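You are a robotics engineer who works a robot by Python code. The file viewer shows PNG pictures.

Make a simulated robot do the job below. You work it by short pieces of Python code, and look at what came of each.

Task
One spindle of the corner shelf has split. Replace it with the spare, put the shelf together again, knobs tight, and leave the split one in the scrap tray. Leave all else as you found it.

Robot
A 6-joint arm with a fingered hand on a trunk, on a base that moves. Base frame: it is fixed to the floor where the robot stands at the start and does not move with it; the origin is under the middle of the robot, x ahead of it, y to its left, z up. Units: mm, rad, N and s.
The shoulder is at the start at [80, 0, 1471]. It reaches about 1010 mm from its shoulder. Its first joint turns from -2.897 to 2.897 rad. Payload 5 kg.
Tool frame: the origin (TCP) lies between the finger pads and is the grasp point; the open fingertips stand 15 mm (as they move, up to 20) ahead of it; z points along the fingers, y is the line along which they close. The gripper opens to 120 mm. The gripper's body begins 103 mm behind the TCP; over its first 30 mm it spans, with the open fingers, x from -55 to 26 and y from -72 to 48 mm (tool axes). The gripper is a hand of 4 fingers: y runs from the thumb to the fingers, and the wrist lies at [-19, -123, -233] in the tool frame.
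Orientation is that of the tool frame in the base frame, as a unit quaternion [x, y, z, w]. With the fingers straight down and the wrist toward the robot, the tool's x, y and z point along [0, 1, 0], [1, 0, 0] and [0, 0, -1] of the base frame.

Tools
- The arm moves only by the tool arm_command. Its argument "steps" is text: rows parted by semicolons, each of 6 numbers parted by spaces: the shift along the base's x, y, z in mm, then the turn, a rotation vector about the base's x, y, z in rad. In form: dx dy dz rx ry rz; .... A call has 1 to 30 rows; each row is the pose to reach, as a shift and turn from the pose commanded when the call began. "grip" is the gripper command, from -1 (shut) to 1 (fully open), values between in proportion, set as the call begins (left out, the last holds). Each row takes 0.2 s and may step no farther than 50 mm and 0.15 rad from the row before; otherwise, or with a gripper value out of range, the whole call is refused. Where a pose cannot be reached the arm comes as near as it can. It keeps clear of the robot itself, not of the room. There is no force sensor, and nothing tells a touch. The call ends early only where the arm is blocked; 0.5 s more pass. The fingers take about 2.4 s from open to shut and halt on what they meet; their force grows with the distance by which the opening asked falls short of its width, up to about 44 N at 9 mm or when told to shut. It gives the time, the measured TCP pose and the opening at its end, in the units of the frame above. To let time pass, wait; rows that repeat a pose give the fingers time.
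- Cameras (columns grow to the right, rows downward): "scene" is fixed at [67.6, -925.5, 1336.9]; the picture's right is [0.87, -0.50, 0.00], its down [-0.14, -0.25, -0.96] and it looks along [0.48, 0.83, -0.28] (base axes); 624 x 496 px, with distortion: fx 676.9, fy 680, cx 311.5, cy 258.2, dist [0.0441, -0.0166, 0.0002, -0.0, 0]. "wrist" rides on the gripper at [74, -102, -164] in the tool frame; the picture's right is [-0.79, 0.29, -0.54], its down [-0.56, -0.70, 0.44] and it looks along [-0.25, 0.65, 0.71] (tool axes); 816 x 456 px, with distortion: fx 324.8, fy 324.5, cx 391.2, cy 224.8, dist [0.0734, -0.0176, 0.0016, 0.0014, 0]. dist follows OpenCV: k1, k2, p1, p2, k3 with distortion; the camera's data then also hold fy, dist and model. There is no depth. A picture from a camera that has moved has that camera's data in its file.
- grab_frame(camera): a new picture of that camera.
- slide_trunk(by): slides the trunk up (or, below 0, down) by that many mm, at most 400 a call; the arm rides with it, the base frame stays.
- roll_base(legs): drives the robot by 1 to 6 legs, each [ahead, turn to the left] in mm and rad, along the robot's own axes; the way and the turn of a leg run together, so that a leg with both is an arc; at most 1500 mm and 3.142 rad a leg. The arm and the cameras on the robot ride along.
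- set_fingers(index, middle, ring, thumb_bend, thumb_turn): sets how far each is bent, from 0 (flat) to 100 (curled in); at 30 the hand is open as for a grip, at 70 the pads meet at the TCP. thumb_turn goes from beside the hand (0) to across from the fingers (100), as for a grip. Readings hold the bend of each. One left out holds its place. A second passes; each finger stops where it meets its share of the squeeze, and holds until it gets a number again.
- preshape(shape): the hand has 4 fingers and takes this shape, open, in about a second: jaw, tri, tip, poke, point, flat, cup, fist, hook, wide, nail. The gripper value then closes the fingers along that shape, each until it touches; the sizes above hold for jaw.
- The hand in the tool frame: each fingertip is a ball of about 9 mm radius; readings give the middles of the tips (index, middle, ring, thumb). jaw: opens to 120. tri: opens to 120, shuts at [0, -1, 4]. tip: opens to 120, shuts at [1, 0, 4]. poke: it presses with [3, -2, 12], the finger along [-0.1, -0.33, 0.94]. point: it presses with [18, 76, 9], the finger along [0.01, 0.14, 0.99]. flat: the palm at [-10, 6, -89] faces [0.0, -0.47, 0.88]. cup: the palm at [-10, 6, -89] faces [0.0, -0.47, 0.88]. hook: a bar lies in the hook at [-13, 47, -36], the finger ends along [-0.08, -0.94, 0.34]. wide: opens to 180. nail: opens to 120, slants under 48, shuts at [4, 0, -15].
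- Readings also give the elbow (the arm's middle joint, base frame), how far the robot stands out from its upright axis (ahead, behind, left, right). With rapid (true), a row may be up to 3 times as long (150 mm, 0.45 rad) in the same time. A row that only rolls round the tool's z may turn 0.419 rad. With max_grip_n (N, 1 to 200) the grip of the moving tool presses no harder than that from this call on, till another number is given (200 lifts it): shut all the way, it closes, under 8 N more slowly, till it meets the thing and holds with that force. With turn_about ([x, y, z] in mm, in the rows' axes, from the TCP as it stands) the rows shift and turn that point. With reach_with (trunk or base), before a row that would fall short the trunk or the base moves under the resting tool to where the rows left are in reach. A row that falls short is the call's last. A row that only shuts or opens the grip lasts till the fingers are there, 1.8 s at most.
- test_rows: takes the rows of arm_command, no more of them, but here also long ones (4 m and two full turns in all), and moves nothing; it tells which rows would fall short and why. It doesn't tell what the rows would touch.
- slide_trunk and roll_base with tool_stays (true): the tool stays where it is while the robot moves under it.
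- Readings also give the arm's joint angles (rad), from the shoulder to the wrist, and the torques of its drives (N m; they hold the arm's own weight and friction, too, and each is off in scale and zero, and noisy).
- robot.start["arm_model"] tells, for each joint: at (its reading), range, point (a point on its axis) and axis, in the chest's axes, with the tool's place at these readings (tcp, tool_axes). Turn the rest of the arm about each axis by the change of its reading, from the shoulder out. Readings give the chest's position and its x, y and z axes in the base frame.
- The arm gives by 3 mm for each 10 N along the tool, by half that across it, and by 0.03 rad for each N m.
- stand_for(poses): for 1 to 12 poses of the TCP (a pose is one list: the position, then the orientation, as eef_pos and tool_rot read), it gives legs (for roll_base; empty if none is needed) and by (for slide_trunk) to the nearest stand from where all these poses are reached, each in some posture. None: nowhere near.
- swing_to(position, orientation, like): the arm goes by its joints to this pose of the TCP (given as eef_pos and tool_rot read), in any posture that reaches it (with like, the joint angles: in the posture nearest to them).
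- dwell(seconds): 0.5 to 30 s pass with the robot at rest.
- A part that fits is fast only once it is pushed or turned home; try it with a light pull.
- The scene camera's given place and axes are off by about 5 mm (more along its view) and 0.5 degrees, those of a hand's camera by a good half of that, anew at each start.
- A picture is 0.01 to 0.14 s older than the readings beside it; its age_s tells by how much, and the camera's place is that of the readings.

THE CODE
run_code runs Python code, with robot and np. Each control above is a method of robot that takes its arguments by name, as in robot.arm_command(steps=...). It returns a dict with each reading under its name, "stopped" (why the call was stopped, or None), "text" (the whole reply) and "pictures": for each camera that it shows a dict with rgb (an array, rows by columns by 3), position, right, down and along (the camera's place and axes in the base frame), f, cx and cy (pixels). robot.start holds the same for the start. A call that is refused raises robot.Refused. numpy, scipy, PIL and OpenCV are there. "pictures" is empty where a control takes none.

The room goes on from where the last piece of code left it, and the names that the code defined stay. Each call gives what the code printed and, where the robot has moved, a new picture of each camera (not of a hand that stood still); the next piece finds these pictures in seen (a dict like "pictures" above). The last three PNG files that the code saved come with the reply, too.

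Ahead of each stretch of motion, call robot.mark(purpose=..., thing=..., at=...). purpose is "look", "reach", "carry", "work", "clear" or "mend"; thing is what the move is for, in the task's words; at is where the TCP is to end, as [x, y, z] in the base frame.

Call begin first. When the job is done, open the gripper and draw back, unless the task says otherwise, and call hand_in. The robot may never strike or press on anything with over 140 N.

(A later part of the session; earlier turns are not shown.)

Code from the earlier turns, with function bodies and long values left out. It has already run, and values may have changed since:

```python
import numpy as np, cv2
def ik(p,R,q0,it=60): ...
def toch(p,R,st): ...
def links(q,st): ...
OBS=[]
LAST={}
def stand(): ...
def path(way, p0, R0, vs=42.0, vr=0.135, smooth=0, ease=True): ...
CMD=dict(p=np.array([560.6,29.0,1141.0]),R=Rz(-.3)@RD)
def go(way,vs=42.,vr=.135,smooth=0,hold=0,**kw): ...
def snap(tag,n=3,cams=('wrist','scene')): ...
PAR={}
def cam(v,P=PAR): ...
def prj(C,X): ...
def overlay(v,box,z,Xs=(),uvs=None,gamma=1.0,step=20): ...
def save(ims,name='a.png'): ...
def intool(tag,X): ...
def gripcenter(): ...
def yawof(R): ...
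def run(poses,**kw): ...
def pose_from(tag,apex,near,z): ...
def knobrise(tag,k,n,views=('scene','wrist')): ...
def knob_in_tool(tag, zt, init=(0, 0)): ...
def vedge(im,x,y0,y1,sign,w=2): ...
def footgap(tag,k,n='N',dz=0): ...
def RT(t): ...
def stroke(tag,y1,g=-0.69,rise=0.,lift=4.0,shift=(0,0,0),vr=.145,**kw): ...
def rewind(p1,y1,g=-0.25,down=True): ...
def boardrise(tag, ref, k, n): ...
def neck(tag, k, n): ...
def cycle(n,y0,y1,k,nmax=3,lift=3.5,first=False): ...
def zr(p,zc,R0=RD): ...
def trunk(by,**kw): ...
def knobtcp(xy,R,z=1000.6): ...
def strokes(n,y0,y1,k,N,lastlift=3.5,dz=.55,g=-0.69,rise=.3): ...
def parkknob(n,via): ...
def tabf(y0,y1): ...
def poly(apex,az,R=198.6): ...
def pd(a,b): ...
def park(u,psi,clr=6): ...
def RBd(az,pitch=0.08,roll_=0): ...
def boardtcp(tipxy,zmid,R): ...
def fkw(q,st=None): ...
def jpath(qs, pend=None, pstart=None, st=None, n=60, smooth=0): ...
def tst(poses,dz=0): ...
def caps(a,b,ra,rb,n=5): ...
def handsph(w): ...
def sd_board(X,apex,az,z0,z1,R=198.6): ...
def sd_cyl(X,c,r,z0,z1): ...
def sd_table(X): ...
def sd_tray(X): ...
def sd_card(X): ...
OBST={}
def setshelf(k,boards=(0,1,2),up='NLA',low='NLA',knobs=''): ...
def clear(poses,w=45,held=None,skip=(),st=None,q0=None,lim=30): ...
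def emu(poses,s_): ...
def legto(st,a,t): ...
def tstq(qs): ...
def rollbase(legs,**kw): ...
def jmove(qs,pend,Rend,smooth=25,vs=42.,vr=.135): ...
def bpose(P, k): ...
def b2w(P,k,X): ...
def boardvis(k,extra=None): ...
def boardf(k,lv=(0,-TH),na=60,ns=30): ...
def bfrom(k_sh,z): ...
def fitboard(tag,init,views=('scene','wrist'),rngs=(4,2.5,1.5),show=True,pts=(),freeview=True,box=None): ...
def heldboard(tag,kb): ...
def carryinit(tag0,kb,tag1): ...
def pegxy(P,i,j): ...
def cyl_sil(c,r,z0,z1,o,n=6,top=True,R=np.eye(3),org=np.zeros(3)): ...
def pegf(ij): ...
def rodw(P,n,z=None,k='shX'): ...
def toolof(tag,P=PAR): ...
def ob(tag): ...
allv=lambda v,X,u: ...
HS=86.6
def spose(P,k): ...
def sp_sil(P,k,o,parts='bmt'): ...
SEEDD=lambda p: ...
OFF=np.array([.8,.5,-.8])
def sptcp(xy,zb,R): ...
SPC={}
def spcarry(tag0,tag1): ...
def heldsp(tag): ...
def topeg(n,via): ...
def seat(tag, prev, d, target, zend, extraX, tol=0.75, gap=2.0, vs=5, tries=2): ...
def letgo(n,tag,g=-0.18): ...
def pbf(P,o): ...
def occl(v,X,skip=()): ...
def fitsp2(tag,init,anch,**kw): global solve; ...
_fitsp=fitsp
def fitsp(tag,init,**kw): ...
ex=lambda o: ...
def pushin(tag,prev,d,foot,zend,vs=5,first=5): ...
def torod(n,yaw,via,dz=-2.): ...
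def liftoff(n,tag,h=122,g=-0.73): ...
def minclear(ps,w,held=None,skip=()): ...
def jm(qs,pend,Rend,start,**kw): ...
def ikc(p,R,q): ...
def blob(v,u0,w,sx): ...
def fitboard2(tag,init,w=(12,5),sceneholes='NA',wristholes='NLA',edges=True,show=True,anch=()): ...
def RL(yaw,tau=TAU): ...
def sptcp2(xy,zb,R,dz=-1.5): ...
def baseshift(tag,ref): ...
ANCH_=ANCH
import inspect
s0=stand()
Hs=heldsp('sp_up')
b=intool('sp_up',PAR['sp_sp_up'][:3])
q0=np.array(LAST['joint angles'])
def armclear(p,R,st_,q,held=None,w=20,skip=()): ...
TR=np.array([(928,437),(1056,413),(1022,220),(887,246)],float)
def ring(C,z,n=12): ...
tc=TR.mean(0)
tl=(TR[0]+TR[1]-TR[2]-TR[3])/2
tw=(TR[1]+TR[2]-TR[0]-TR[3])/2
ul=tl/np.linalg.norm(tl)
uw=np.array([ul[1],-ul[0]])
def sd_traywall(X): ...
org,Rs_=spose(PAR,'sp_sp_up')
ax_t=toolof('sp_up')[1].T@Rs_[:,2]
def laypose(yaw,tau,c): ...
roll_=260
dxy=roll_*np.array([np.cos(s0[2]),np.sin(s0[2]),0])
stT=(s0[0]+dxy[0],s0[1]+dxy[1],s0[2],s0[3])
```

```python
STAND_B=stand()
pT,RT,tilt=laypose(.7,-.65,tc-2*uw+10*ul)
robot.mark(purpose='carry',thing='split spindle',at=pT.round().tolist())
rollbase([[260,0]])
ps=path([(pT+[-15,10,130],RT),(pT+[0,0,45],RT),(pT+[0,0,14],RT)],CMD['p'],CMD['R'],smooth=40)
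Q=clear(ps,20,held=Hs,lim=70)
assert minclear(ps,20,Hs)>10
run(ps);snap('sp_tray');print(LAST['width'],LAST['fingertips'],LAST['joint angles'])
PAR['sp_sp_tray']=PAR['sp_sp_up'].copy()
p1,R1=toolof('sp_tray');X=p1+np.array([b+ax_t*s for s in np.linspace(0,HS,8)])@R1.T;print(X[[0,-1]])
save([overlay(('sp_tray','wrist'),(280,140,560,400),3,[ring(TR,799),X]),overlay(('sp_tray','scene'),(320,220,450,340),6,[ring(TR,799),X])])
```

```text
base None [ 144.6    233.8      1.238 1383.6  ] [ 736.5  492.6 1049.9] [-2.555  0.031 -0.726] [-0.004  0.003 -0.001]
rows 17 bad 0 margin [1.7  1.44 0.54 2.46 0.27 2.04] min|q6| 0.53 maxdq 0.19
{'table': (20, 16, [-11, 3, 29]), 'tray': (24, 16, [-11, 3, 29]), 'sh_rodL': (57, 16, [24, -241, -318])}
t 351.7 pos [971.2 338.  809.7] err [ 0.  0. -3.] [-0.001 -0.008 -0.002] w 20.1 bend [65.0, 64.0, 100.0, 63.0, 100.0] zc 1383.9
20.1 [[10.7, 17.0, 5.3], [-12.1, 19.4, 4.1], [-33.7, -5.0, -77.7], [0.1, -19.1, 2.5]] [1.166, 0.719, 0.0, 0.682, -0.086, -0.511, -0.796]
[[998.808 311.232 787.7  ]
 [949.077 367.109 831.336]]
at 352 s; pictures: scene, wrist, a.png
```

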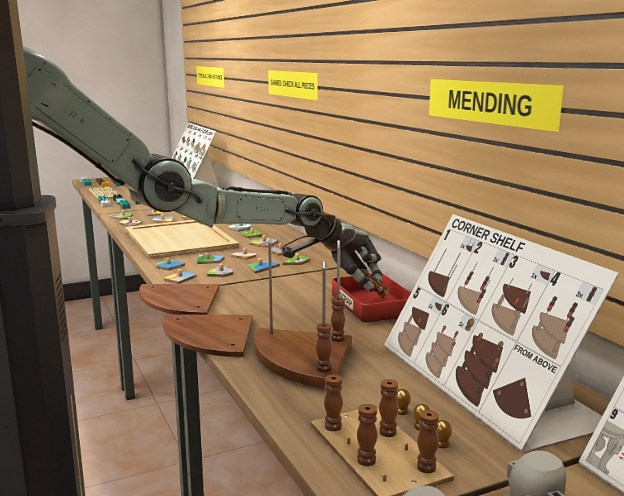

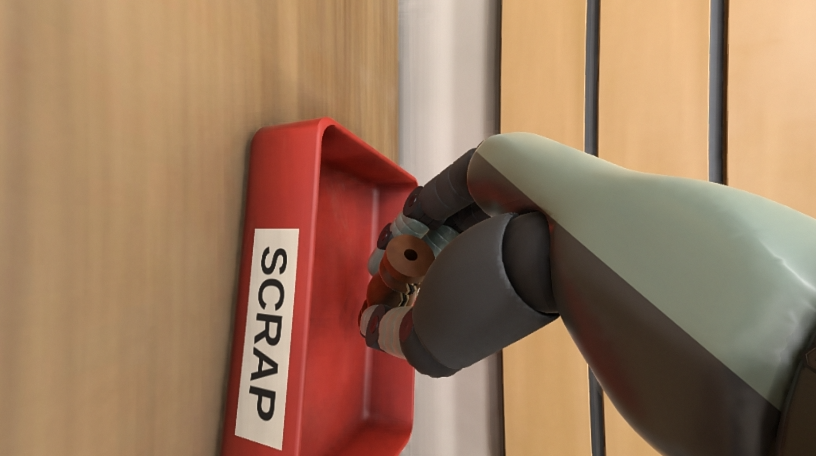

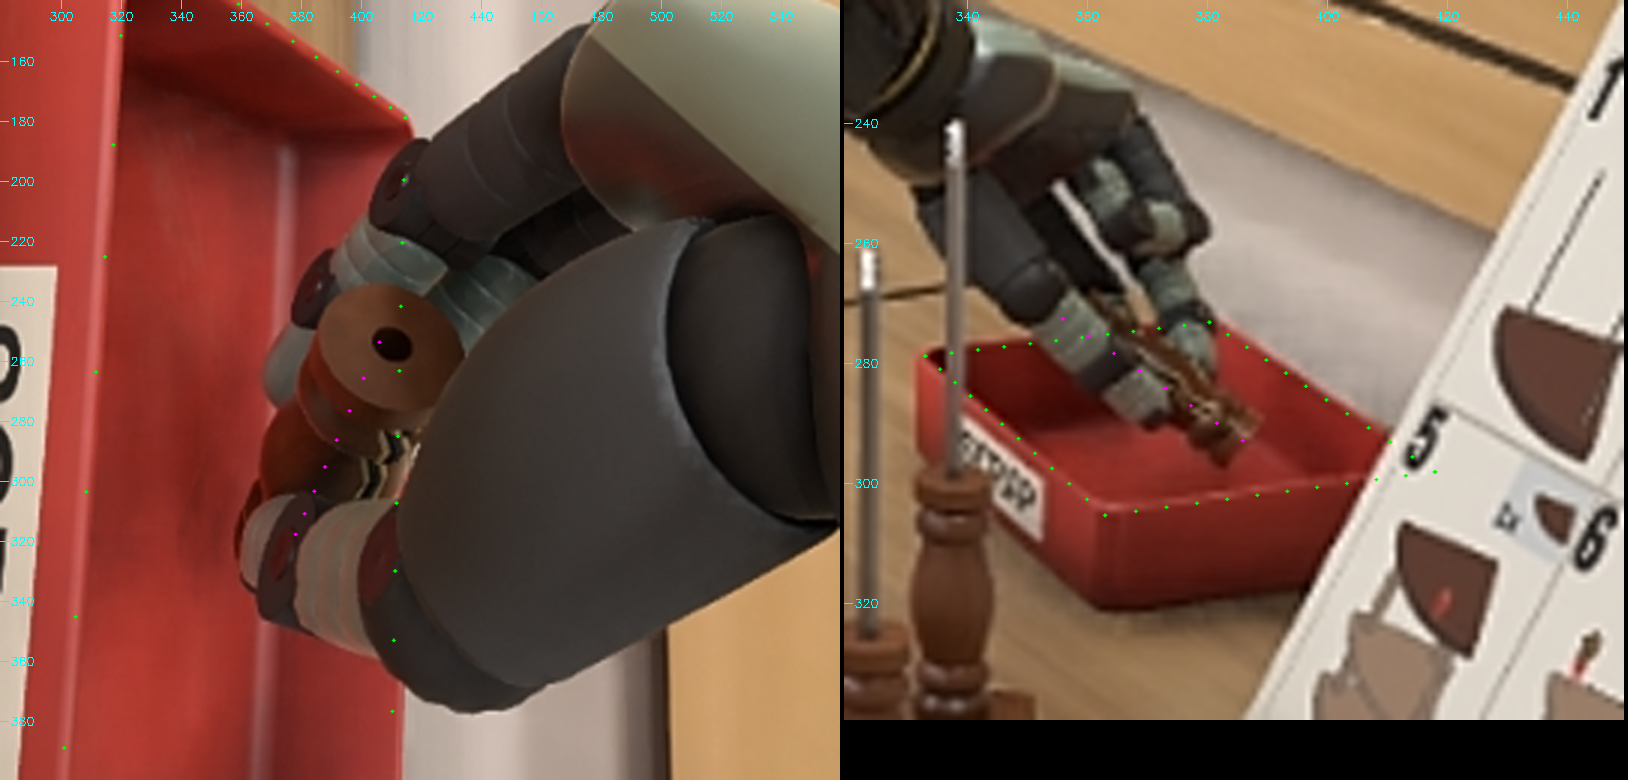

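```python
go([(CMD['p']+[0,0,-12.5],CMD['R'])],vs=6)
robot.mark(purpose='clear',thing='split spindle',at=(CMD['p']+[-15,10,130]).round().tolist())
run([(CMD['p'],CMD['R'])],grip=-.33);snap('sp_rel')
save([overlay(('sp_rel','wrist'),(280,140,560,400),3,[]),overlay(('sp_rel','scene'),(320,220,450,340),6,[])])
```

```text
t 353.0 pos [970.1 338.4 798.6] err [-1.1  0.4 -1.6] [-0.001 -0.008 -0.002] w 18.3 bend [70.0, 70.0, 100.0, 65.0, 100.0] zc 1383.9
t 354.4 pos [970.  338.4 798.7] err [-1.2  0.4 -1.5] [-0.001 -0.008 -0.002] w 39.4 bend [57.0, 57.0, 95.0, 57.0, 100.0] zc 1383.9
at 354 s; pictures: scene, wrist, a.png
```

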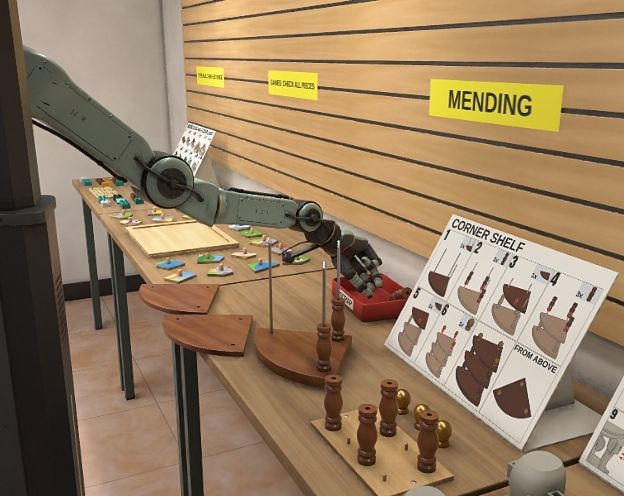

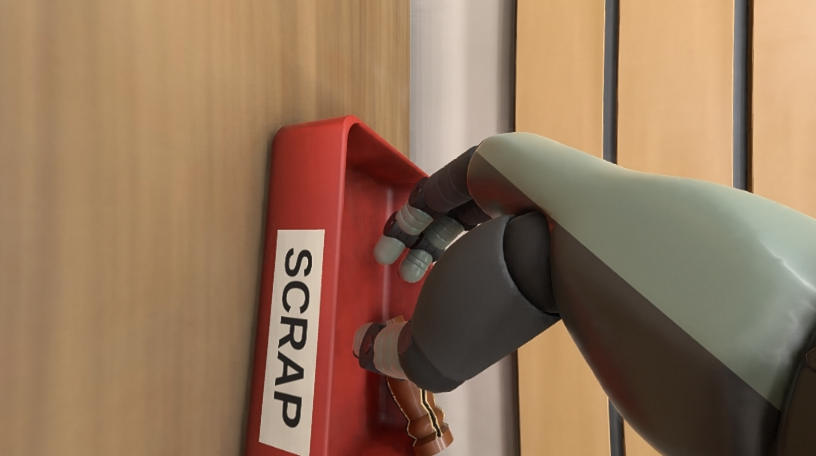

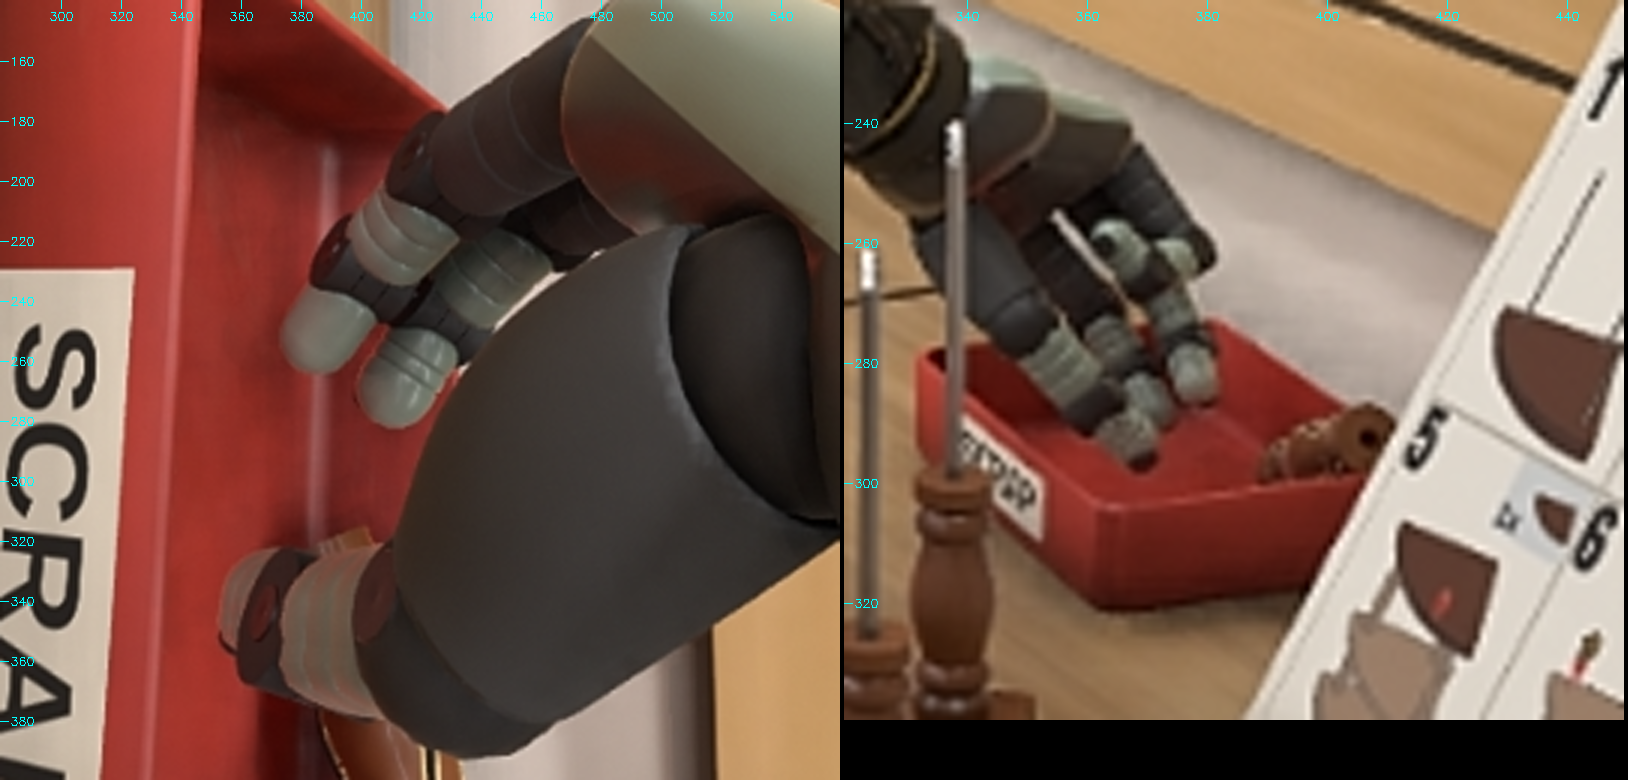

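```python
snap('sp_rel2',n=5)
save([overlay(('sp_rel2','wrist'),(330,290,490,456),5,[ring(TR,799,30)],step=10),overlay(('sp_rel2','scene'),(370,265,430,325),13,[ring(TR,799,30)],step=10,gamma=.7)])
```

```text
at 354 s; pictures: a.png
```

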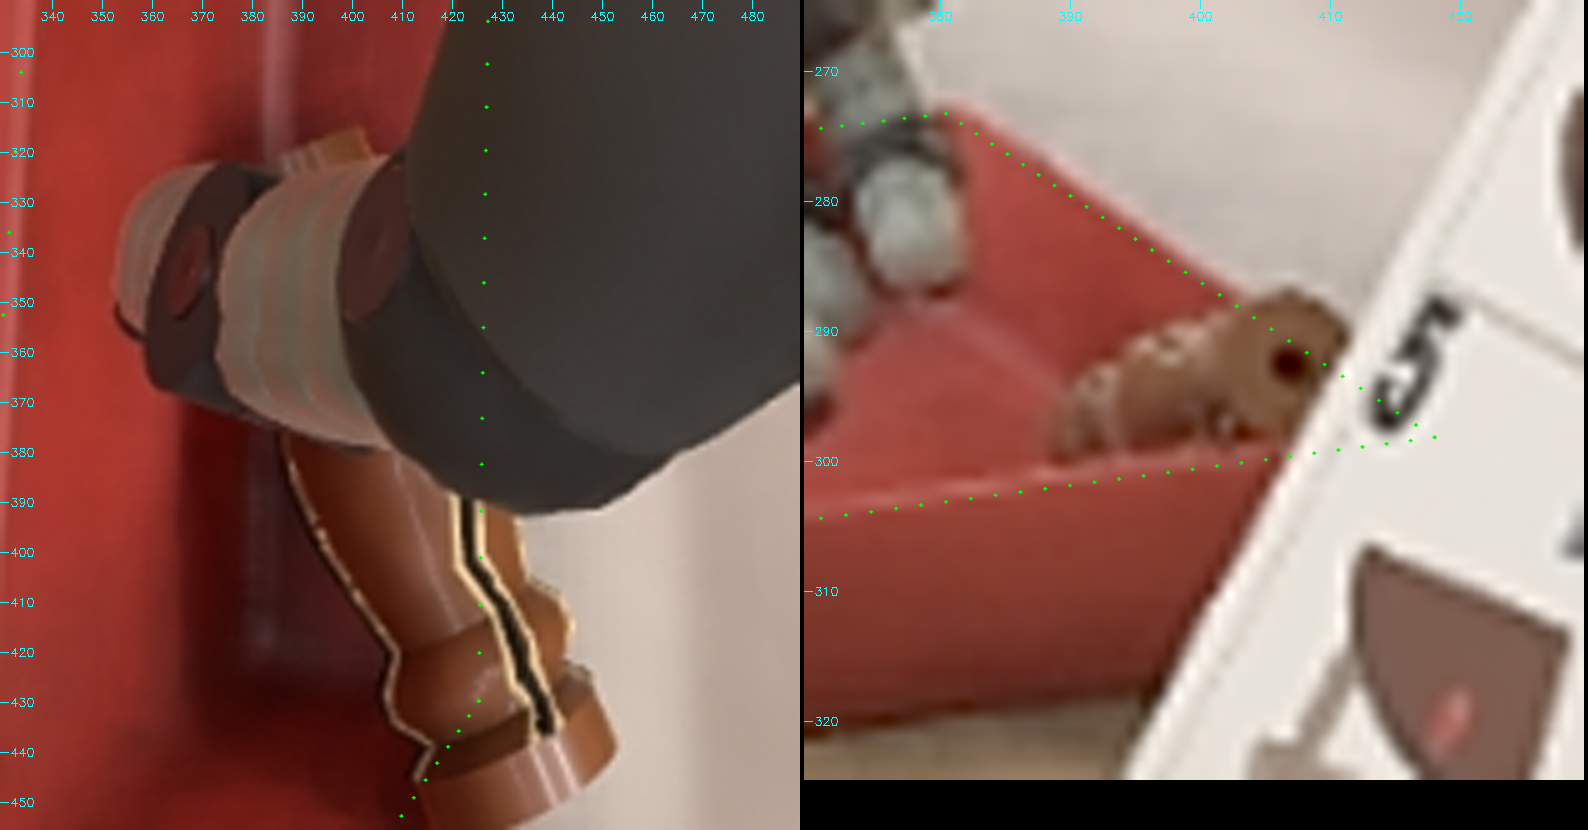

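```python
from scipy.optimize import least_squares
def tri2(obs):
    f=lambda X:np.concatenate([prj(cam(v),X)[0]-np.array(u) for v,u in obs]);r=least_squares(f,[1000,260,790.]);return r.x,r.fun
print(tri2([(('sp_rel2','scene'),(406.8,292.4)),(('sp_rel2','wrist'),(435,447))]))
print(tri2([(('sp_rel2','scene'),(392.5,299)),(('sp_rel2','wrist'),(390,321))]))
```

```text
(array([996.364, 229.608, 814.587]), array([-0.011,  0.039,  0.012, -0.002]))
(array([1014.809,  303.516,  775.962]), array([ 0.628, -1.66 , -0.569,  0.061]))
at 354 s; pictures: none, as the robot has not moved
```

```python
E=np.array([996.4,229.6,814.6]);F=np.array([1014.8,303.5,776.]);aa=(F-E)/np.linalg.norm(F-E)
def sd_seg(X,A,B,r):
    d=B-A;L_=np.linalg.norm(d);d=d/L_;t=(X-A)@d;rad=np.linalg.norm(X-A-t[:,None]*d,axis=1)-r;ax=np.maximum(-t,t-L_)
    return np.where((rad<0)&(ax<0),np.maximum(rad,ax),np.hypot(np.maximum(rad,0),np.maximum(ax,0)))
OBST['split']=lambda X:sd_seg(X,E,F,14.5)
tips=np.array(LAST['fingertips']);print(tips)
for yaw,tau in [(-1.0,.42),(-1.2,.42),(-1.2,.3),(-1.4,.3),(-1.4,.2),(-1.3,.35)]:
    R=RL(yaw,tau);c=E-9*aa+[0,0,3];p=c-R@tips[0]
    print(yaw,tau,p.round(),'mid tip',(p+R@tips[1]).round(),'thumb',(p+R@tips[3]).round())
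    pre=p+[-2,-10,0];end=p+[3,22,-3]
    ps=path([(CMD['p']+[-12,8,70],CMD['R']),(pre+[-15,25,95],R),(pre+[0,0,45],R),(pre,R)],CMD['p'],CMD['R'],smooth=30)
    Q=clear(ps,40,lim=70);print(Q[-1].round(2))
    clear([(end,R)],40,q0=Q[-1],lim=70,skip=('split',))
```

```text
[[ 10.8  29.8   5.2]
 [-10.6  29.7   4. ]
 [-33.1  -7.7 -66.3]
 [ -0.3 -29.5   3.1]]
-1.0 0.42 [968. 240. 822.] mid tip [978. 211. 814.] thumb [953. 266. 819.]
rows 20 bad 0 margin [1.56 1.42 0.67 2.43 0.9  1.72] min|q6| 0.57 maxdq 0.21
{'table': (39, 0, [11, 29, 5]), 'tray': (14, 19, [0, -29, 3]), 'card': (19, 19, [-14, 5, -130]), 'sh_rodL': (25, 19, [-113, -210, -315]), 'split': (10, 19, [11, 29, 5])}
[ 1.3   0.74  0.    0.7  -0.43 -0.78  1.29]
rows 1 bad 0 margin [1.61 1.4  0.61 2.38 1.23 1.63] min|q6| 0.78 maxdq 0
{'table': (40, 0, [-11, 29, 5]), 'tray': (2, 0, [-11, 29, 5]), 'card': (51, 0, [-14, 5, -130]), 'sh_rodL': (39, 0, [-114, -203, -321])}
-1.2 0.42 [972. 245. 822.] mid tip [976. 215. 814.] thumb [963. 273. 819.]
rows 21 bad 0 margin [1.62 1.34 0.49 2.23 0.84 1.36] min|q6| 0.57 maxdq 0.21
{'table': (39, 0, [11, 29, 5]), 'tray': (17, 20, [11, 29, 5]), 'card': (34, 19, [-14, 5, -130]), 'sh_rodL': (51, 20, [-122, -175, -332]), 'split': (10, 20, [11, 29, 5])}
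[ 1.24  0.83  0.    0.53 -0.63 -0.84  1.65]
rows 1 bad 0 margin [1.67 1.27 0.36 2.16 1.2  1.24] min|q6| 0.81 maxdq 0
{'table': (40, 0, [-11, 29, 5]), 'tray': (2, 0, [-11, 29, 5]), 'card': (67, 0, [-14, 5, -130])}
-1.2 0.3 [973. 245. 823.] mid tip [975. 214. 816.] thumb [963. 273. 820.]
rows 20 bad 1 margin [1.64 1.08 0.   2.11 0.77 1.23] min|q6| 0.57 maxdq 0.38
{'table': (40, 0, [11, 29, 5]), 'tray': (17, 19, [11, 29, 5]), 'card': (41, 19, [-14, 5, -130]), 'sh_rodL': (59, 0, [29, -243, -313]), 'split': (10, 19, [11, 29, 5])}
[ 1.23  1.08  0.    0.04 -0.76 -0.76  1.77]
rows 1 bad 1 margin [1.68 1.25 0.38 2.24 1.07 1.39] min|q6| 0.94 maxdq 0
{'table': (42, 0, [-11, 29, 5]), 'tray': (4, 0, [-11, 29, 5])}
-1.4 0.3 [978. 249. 823.] mid tip [974. 218. 816.] thumb [973. 278. 820.]
rows 22 bad 2 margin [1.67 1.12 0.27 2.15 0.72 1.19] min|q6| 0.57 maxdq 0.37
{'table': (39, 0, [11, 29, 5]), 'tray': (16, 21, [-11, 29, 5]), 'card': (50, 20, [-11, 47, -38]), 'sh_rodL': (59, 0, [28, -243, -313]), 'split': (10, 21, [11, 29, 5])}
[ 1.19  0.92  0.    0.43 -0.65 -1.07  1.77]
rows 1 bad 1 margin [1.72 1.25 0.4  2.21 0.91 1.2 ] min|q6| 1.1 maxdq 0
{'table': (42, 0, [-11, 29, 5]), 'tray': (5, 0, [-11, 29, 5])}
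-1.4 0.2 [978. 249. 825.] mid tip [974. 218. 819.] thumb [973. 278. 822.]
rows 22 bad 3 margin [1.68 1.09 0.32 2.13 0.74 1.31] min|q6| 0.57 maxdq 0.21
{'table': (39, 0, [11, 29, 5]), 'tray': (17, 21, [11, 29, 5]), 'card': (51, 20, [-11, 47, -38]), 'sh_rodL': (59, 0, [28, -243, -313]), 'split': (10, 21, [11, 29, 5])}
[ 1.18  0.94  0.    0.43 -0.62 -1.17  1.68]
rows 1 bad 1 margin [1.72 1.23 0.4  2.25 0.81 1.29] min|q6| 1.2 maxdq 0
{'table': (45, 0, [-11, 29, 5]), 'tray': (7, 0, [-11, 29, 5])}
-1.3 0.35 [975. 247. 823.] mid tip [975. 216. 815.] thumb [968. 276. 820.]
rows 21 bad 1 margin [1.65 1.09 0.   2.07 0.76 1.08] min|q6| 0.57 maxdq 0.4
{'table': (40, 0, [11, 29, 5]), 'tray': (17, 20, [11, 29, 5]), 'card': (45, 19, [-14, 5, -130]), 'sh_rodL': (59, 0, [28, -243, -313]), 'split': (10, 20, [11, 29, 5])}
[ 1.21  1.08  0.    0.03 -0.79 -0.78  1.92]
rows 1 bad 1 margin [1.7  1.09 0.   2.08 1.2  1.06] min|q6| 0.81 maxdq 0
{'table': (41, 0, [-11, 29, 5]), 'tray': (3, 0, [-11, 29, 5])}
at 354 s; pictures: none, as the robot has not moved
```

```python
R=RL(-1.15,.45);c=E-9*aa+[0,0,4.5];p=c-R@tips[0];pre=p+[-2,-9,0]
robot.mark(purpose='mend',thing='split spindle',at=pre.round().tolist())
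ps=path([(CMD['p']+[-12,8,70],CMD['R']),(pre+[-18,30,90],R),(pre+[0,0,40],R),(pre,R)],CMD['p'],CMD['R'],smooth=30)
Q=clear(ps,40,lim=70);assert minclear(ps,40)>8
run(ps);snap('nud0')
p1,R1=toolof('nud0');T=p1+np.array(LAST['fingertips'])@R1.T;print(T)
save([overlay(('nud0','wrist'),(280,160,560,400),3,[ring(TR,799,30),np.array([E,F]),T]),overlay(('nud0','scene'),(340,240,440,330),8,[ring(TR,799,30),np.array([E,F]),T])])
```

```text
rows 20 bad 0 margin [1.61 1.4  0.6  2.29 0.87 1.45] min|q6| 0.57 maxdq 0.22
{'table': (40, 0, [11, 29, 5]), 'tray': (18, 19, [11, 29, 5]), 'card': (30, 19, [-14, 5, -130]), 'sh_rodL': (37, 19, [-121, -185, -328]), 'split': (10, 19, [11, 29, 5])}
t 358.9 pos [968.4 235.7 822.1] err [-0.9  0.6 -1.1] [-0.003  0.002 -0.002] w 39.4 bend [57.0, 57.0, 95.0, 57.0, 100.0] zc 1383.9
[[990.824 213.878 821.512]
 [972.7   205.882 813.328]
 [911.105 219.44  866.894]
 [956.687 263.574 818.502]]
at 359 s; pictures: scene, wrist, a.png
```

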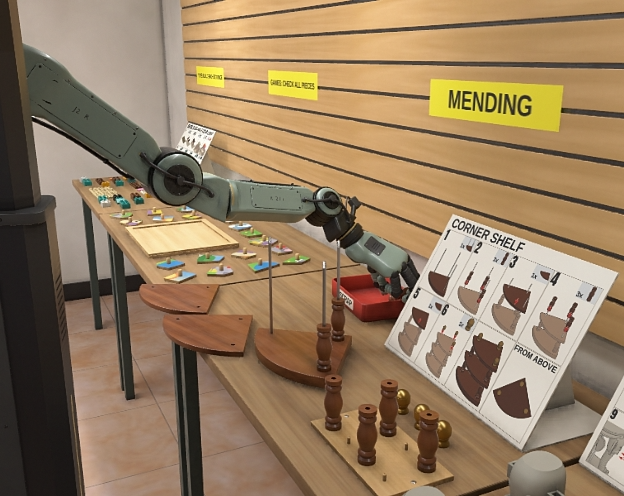

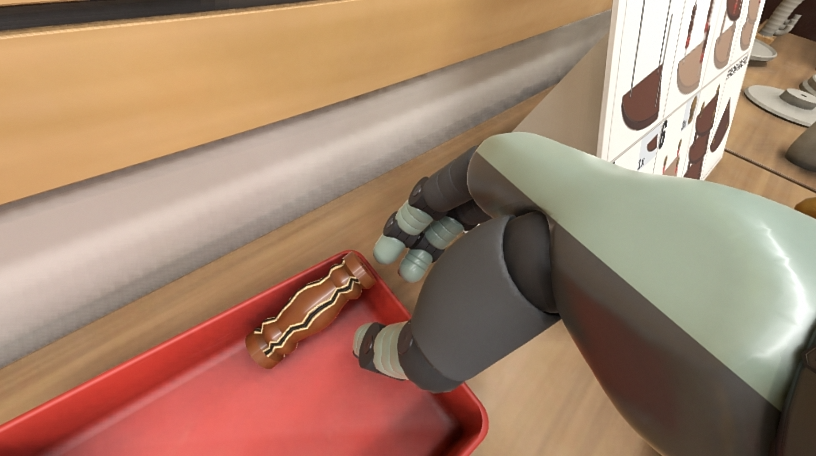

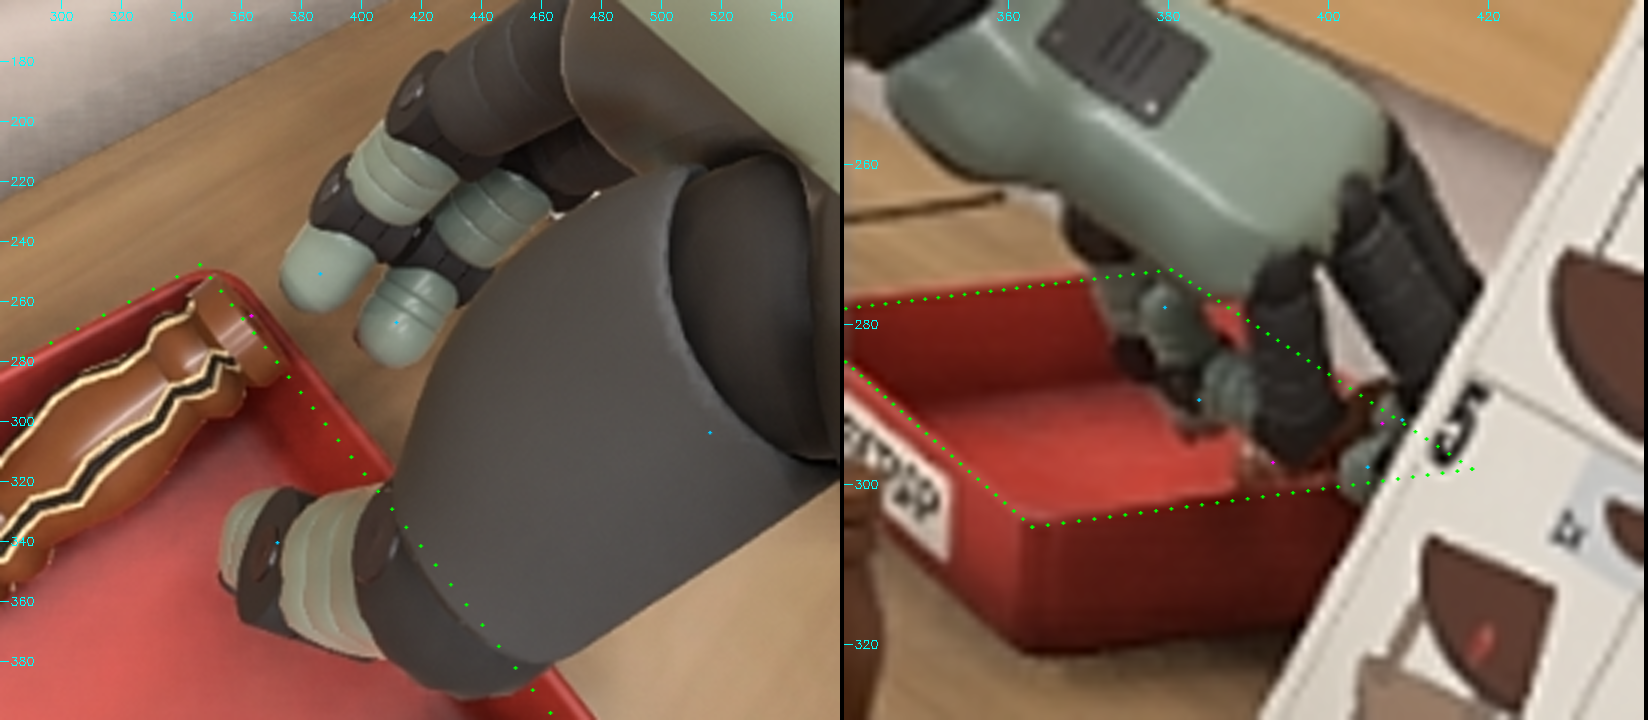

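```python
robot.mark(purpose='mend',thing='split spindle',at=(CMD['p']+[6,28,0]).round().tolist())
go([(CMD['p']+[6,28,0],CMD['R'])],vs=6);snap('nud1')
save([overlay(('nud1','wrist'),(220,160,500,400),3,[ring(TR,799,30)]),overlay(('nud1','scene'),(340,240,440,330),8,[ring(TR,799,30)])])
```

```text
t 360.6 pos [973.3 263.7 822.2] err [-2.   0.6 -1. ] [-0.008  0.001 -0.001] w 40.3 bend [57.0, 56.0, 95.0, 57.0, 100.0] zc 1382.9
at 361 s; pictures: scene, wrist, a.png
```

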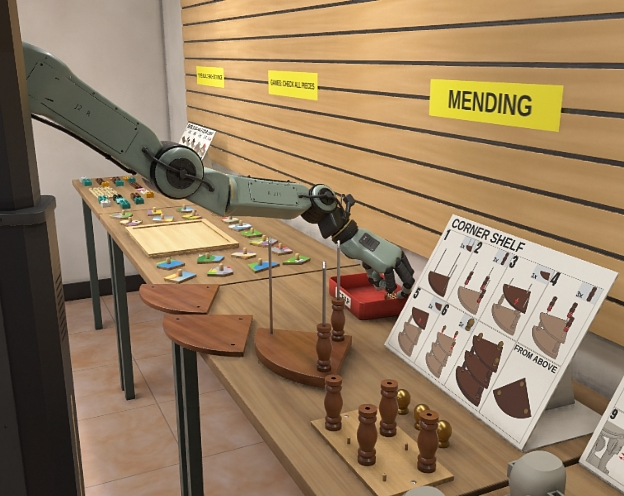

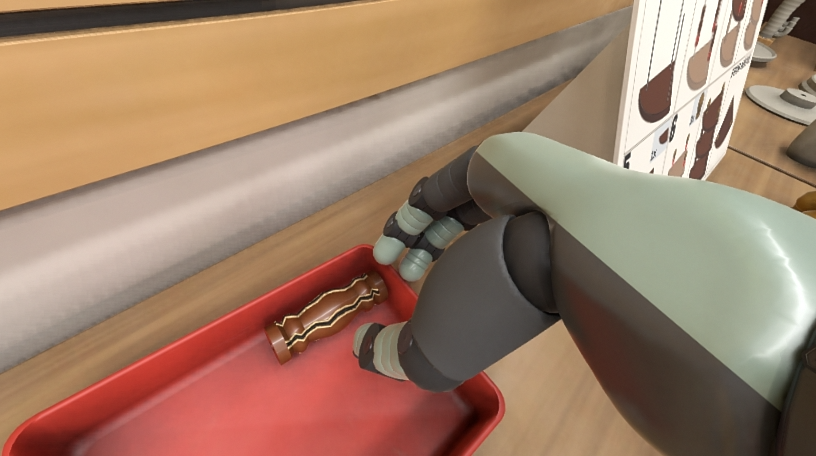

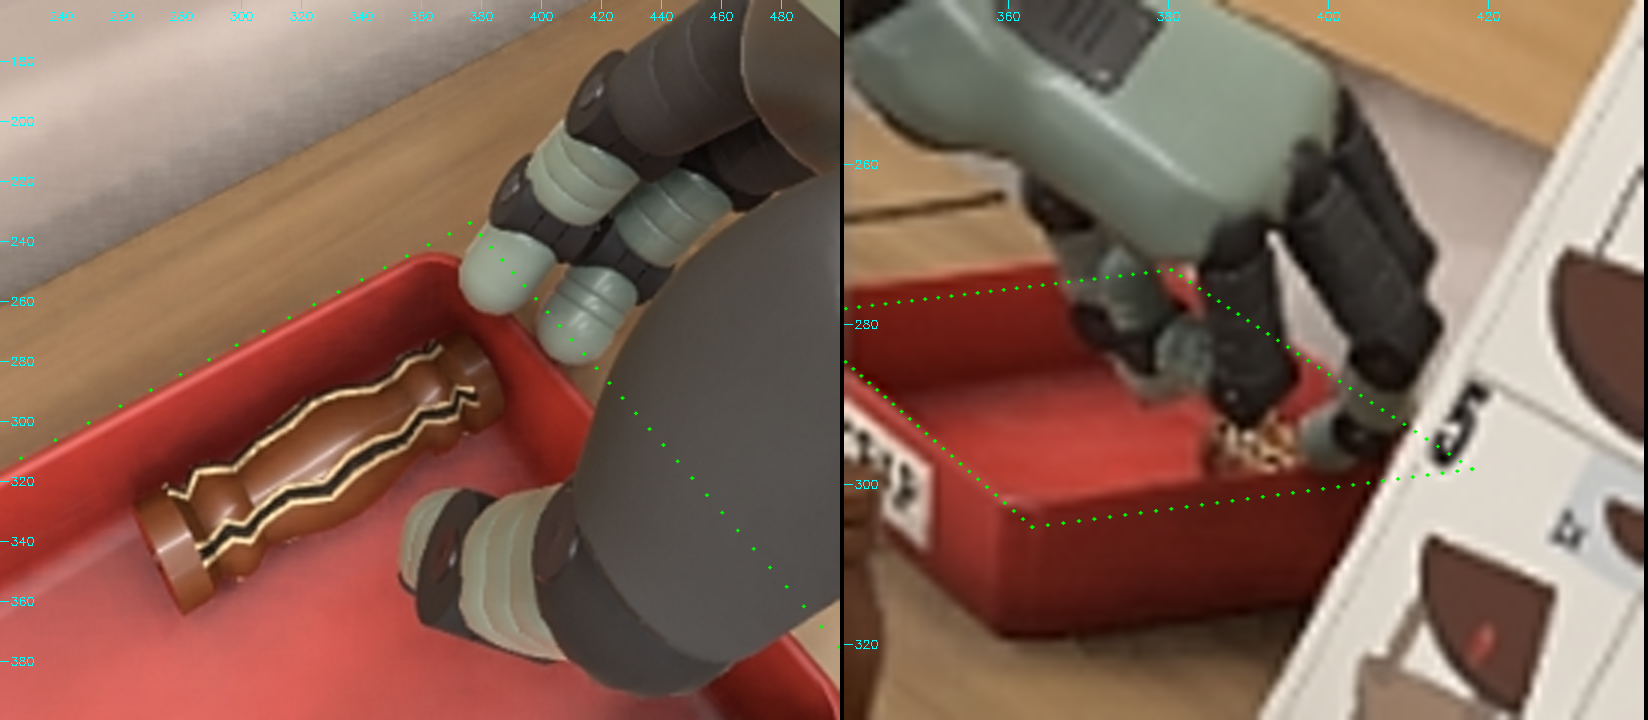

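```python
v=('nud1','wrist')
def f_(x):
    A=np.r_[x[:2],777.5];d=np.array([np.cos(x[2])*np.cos(x[3]),np.sin(x[2])*np.cos(x[3]),np.sin(x[3])])
    return np.r_[prj(cam(v),A)[0]-[273.5,346],prj(cam(v),A+HS*d)[0]-[379,283.5]]
r=least_squares(f_,[1015,320,-1.8,.1]);print(r.x,r.fun,777.5+HS*np.sin(r.x[3]))
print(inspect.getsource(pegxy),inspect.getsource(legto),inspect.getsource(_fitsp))
print(SPC['low'],OFF,pegxy(PAR,0,0),[k_ for k_ in PAR if k_.startswith('sp_')])
print(STAND_B,stand())
```

```text
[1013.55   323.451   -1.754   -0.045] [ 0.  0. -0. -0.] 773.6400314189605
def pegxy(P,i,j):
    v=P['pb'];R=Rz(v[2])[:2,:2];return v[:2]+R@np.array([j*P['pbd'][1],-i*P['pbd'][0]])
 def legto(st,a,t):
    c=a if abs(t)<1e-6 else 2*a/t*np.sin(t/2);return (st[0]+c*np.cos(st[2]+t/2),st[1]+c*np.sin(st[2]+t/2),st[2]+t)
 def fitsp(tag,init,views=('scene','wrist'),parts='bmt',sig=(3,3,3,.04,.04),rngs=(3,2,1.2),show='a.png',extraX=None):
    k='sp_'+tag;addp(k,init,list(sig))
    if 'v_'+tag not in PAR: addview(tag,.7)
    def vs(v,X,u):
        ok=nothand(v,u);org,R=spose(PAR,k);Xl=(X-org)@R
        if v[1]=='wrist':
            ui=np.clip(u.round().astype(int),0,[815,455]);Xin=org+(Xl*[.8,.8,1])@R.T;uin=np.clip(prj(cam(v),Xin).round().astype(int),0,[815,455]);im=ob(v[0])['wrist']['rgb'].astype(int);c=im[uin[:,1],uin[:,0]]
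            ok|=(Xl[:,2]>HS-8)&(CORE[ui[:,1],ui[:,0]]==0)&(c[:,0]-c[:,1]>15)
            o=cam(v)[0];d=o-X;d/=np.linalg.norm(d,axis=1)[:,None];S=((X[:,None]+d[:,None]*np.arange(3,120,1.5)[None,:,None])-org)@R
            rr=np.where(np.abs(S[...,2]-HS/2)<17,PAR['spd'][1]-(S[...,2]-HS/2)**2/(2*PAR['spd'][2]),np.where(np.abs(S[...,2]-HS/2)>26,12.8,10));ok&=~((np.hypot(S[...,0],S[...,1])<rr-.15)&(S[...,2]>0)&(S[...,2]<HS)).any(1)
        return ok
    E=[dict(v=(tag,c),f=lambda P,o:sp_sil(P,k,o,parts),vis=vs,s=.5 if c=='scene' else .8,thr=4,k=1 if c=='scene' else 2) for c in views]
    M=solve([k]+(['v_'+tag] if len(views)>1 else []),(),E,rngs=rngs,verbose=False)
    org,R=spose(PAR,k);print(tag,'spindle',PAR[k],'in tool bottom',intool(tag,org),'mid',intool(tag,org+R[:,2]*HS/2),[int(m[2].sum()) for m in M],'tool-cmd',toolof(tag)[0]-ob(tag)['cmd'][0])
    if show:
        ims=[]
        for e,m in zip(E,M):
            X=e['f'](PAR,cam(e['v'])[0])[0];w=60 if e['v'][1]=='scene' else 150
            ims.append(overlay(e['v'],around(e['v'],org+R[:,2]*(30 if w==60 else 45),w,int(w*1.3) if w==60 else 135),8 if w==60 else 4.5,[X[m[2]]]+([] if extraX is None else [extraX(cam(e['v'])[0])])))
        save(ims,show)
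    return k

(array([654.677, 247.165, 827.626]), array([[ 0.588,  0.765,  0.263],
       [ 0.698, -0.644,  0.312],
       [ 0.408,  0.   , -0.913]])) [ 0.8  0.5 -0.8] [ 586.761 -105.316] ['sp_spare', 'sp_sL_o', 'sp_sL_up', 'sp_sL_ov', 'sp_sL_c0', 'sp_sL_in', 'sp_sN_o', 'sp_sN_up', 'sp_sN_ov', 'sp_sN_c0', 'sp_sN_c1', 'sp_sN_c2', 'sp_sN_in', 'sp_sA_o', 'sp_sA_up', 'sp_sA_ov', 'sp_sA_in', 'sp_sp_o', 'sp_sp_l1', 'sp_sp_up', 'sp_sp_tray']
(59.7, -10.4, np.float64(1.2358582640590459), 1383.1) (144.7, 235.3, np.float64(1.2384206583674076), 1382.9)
at 361 s; pictures: none, as the robot has not moved
```

```python
del OBST['split']
setshelf('shX',(0,),'','NA','')
RS=RL(-1.0);pS=sptcp2(pegxy(PAR,0,0),766.1,RS);print(pS,PAR['sp_spare'],SPC['low'][0]-sptcp2(rodw(PAR,'L')[:2],781.3,RL(-.7)))
pU=np.array([850,285,1055.])
ps=path([(CMD['p']+[-15,8,70],CMD['R']),(pU,RS)],CMD['p'],CMD['R'],smooth=40);Q=clear(ps,48,lim=70)
sT=stand()
for f in np.linspace(0,1,7):
    d=-260*f*np.array([np.cos(sT[2]),np.sin(sT[2]),0]);print(armclear(pU+d,RS,(sT[0]+d[0],sT[1]+d[1],sT[2],sT[3]),Q[-1],w=48))
ps2=path([(pS+[30,0,225],RS),(pS+[0,0,130],RS),(pS+[0,0,75],RS),(pS,RS)],pU+d,RS,smooth=40);Q2=clear(ps2,48,st=(sT[0]+d[0],sT[1]+d[1],sT[2],sT[3]),q0=Q[-1],lim=70);print(Q2[-1])
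```

```text
[ 584.745 -105.422  811.826] [ 586.546 -105.328  765.733    0.      -0.   ] [-0.3 -0.5  0.6]
rows 8 bad 0 margin [1.65 1.41 0.69 2.3  0.36 1.45] min|q6| 0.91 maxdq 0.22
{'table': (62, 0, [-11, 33, 5]), 'tray': (24, 0, [-11, 33, 5]), 'card': (60, 0, [-14, 5, -130]), 'sh_rodL': (57, 0, [-130, -180, -321])}
('card', 115, array([ 1.21,  0.54,  0.  ,  1.78, -0.36, -1.64,  1.02]), array([ 415.,  319., 1055.]))
('sh_rodA', 97, array([ 1.21,  0.54,  0.  ,  1.78, -0.36, -1.64,  1.02]), array([ 401.,  278., 1055.]))
('sh_rodA', 83, array([ 1.21,  0.54,  0.  ,  1.78, -0.36, -1.64,  1.02]), array([ 387.,  237., 1055.]))
('sh_rodA', 69, array([ 1.21,  0.54,  0.  ,  1.78, -0.36, -1.64,  1.02]), array([ 373.,  196., 1055.]))
('sh_rodA', 55, array([ 1.21,  0.54,  0.  ,  1.78, -0.36, -1.64,  1.02]), array([ 358.,  155., 1055.]))
('sh_rodA', 66, array([ 1.21,  0.54,  0.  ,  1.78, -0.36, -1.64,  1.02]), array([ 344.,  114., 1055.]))
('sh_rodA', 95, array([ 1.21,  0.54,  0.  ,  1.78, -0.36, -1.64,  1.02]), array([ 330.,   73., 1055.]))
rows 12 bad 0 margin [1.26 1.11 0.38 2.52 0.29 2.01] min|q6| 1.06 maxdq 0.12
{'table': (33, 11, [-11, 33, 5]), 'spare': (9, 11, [0, -33, 3]), 'pegL': (24, 11, [-11, 43, -51]), 'pegN': (18, 10, [11, 46, -9]), 'sh_rodN': (64, 2, [0, -33, 3])}
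[ 1.601 -0.043  0.     1.85  -0.111 -1.061  0.796]
at 361 s; pictures: none, as the robot has not moved
```

```python
pU=np.array([850,285,1040.])
robot.mark(purpose='clear',thing='split spindle',at=pU.tolist())
ps=path([(CMD['p']+[-15,8,70],CMD['R']),(pU,RS)],CMD['p'],CMD['R'],smooth=40);run(ps,grip=-.18)
pS=pS+[-.3,-.5,.4]
robot.mark(purpose='reach',thing='spare spindle',at=pS.round().tolist())
rollbase([[-260,0]])
ps2=path([(pS+[30,0,205],RS),(pS+[0,0,130],RS),(pS+[0,0,70],RS)],CMD['p'],CMD['R'],smooth=40)[:-1];ps2+=path([(pS,RS)],*ps2[-1],vs=25)
clear(ps2,48,lim=60);assert minclear(ps2,48)>7
run(ps2);snap('spr_o',n=4)
ANCH=ANCH_
kk=fitsp('spr_o',np.r_[pegxy(PAR,0,0),765.8,0,0],sig=(1,1,.5,.005,.005))
```

```text
t 362.6 pos [ 848.9  286.3 1037.3] err [-1.1  1.3 -2.7] [-0.005  0.003 -0.006] w 47.8 bend [54.0, 54.0, 95.0, 55.0, 100.0] zc 1384.3
base None [  60.9     -9.9      1.242 1383.9  ] [ 764.7   42.4 1037.8] [-0.926  1.148 -2.2  ] [-0.007  0.004 -0.005]
rows 14 bad 0 margin [1.25 1.11 0.41 2.52 0.35 1.99] min|q6| 1.06 maxdq 0.11
{'table': (33, 13, [-11, 33, 5]), 'spare': (9, 13, [0, -33, 3]), 'pegL': (23, 12, [-36, 35, -42]), 'pegN': (18, 12, [11, 46, -9]), 'sh_rodN': (50, 2, [0, -33, 3])}
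t 368.3 pos [ 581.1 -104.2  808.9] err [-3.3  1.7 -3.3] [-0.007  0.004 -0.002] w 47.8 bend [54.0, 54.0, 95.0, 55.0, 100.0] zc 1384.1
spr_o spindle [ 586.515 -105.602  766.003    0.003   -0.001] in tool bottom [-13.08    4.113  40.804] mid [4.22  4.316 1.111] [33, 68, 40] tool-cmd [-3.93   1.52  -3.614]
at 368 s; pictures: scene, wrist, a.png
```

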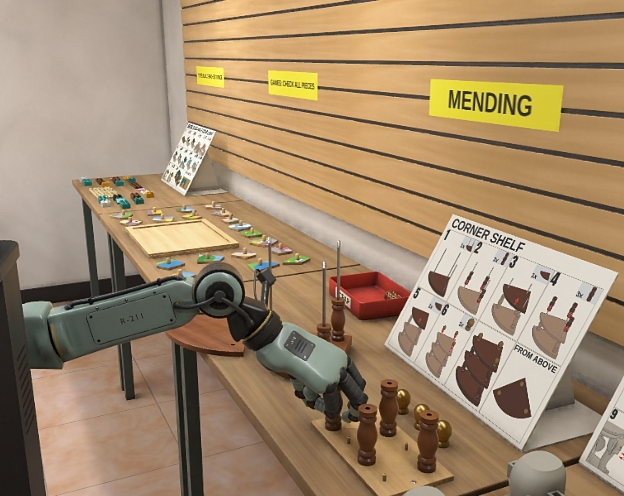

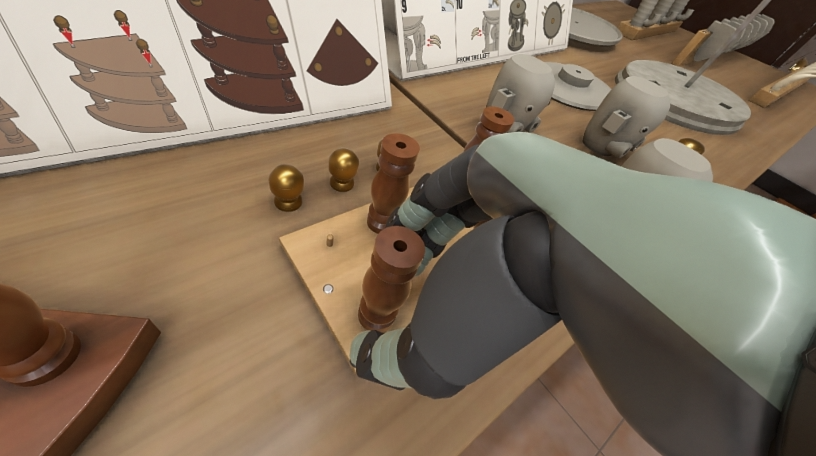

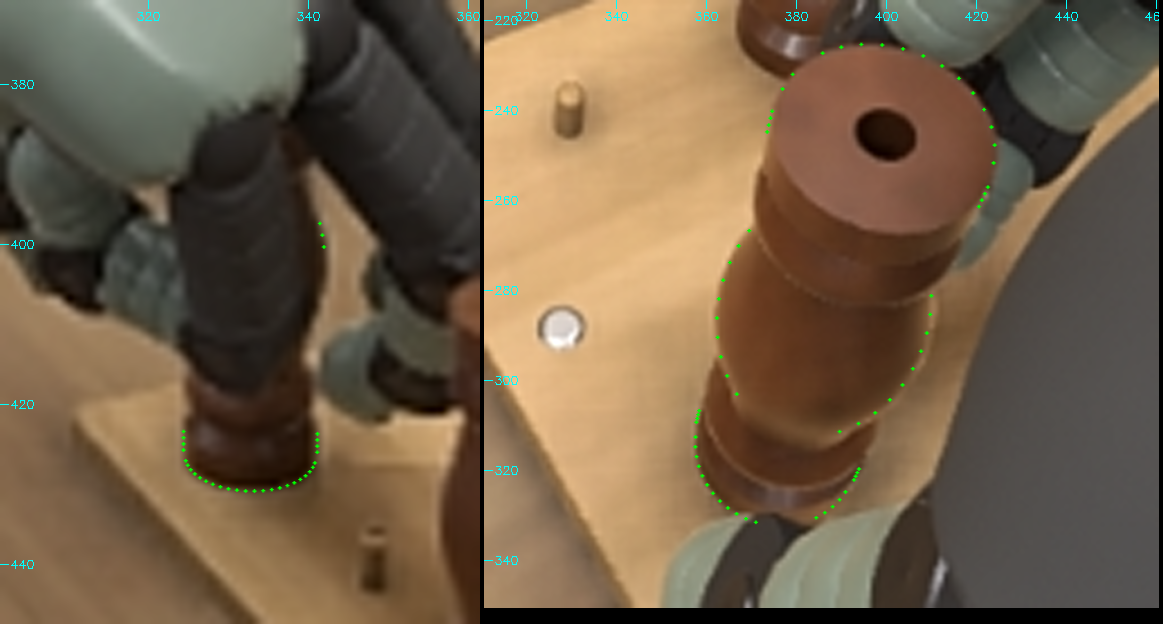

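```python
p1,R1=toolof('spr_o');CMD['p']=p1.copy();CMD['R']=R1.copy()   # bookkeeping brought in line with the measured pose
org,Rs_=spose(PAR,'sp_spr_o');pg=org+Rs_[:,2]*HS/2-RS@np.array([0.4,1.3,2.2]);print(pg-CMD['p'])
go([(pg,RS)],vs=6)
run([(CMD['p'],CMD['R'])],grip=-.72);snap('spr_g');print(gripcenter(),LAST['fingertips'])
del OBST['spare']
robot.mark(purpose='carry',thing='spare spindle',at=(CMD['p']+[0,0,30]).round().tolist())
go([(CMD['p']+[0,0,26],CMD['R'])],vs=9);snap('spr_up',n=4);print(gripcenter(),LAST['fingertips'])
kk=fitsp('spr_up',PAR['sp_spr_o']+[0,0,26,0,0])
```

```text
[ 4.191 -0.898  2.536]
t 369.0 pos [ 586.1 -105.9  811.8] err [ 1.4 -0.6  0.7] [ 0.003  0.001 -0.002] w 47.8 bend [54.0, 54.0, 95.0, 55.0, 100.0] zc 1384.1
t 370.5 pos [ 586.1 -105.6  811.5] err [ 1.4 -0.3  0.4] [ 0.001  0.    -0.001] w 19.5 bend [66.0, 64.0, 98.0, 63.0, 100.0] zc 1384.1
[-1.388  2.7   19.035] [[11.4, 16.8, 4.8], [-11.7, 18.7, 3.8], [-33.2, -7.3, -71.5], [0.9, -16.7, 1.8]]
t 371.6 pos [ 587.  -105.9  838.5] err [ 2.3 -0.6  1.4] [ 0.001  0.    -0.001] w 20.7 bend [65.0, 64.0, 100.0, 63.0, 100.0] zc 1384.1
[-2.117  2.396 19.753] [[11.4, 16.8, 4.8], [-12.5, 19.2, 4.7], [-33.5, -4.8, -78.4], [-0.6, -17.8, 3.1]]
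spr_up spindle [ 587.94  -104.742  793.07     0.082   -0.014] in tool bottom [-15.998  -0.712  41.475] mid [-0.604  1.96   1.092] [30, 41, 47] tool-cmd [ 1.675 -1.285  0.316]
at 372 s; pictures: scene, wrist, a.png
```

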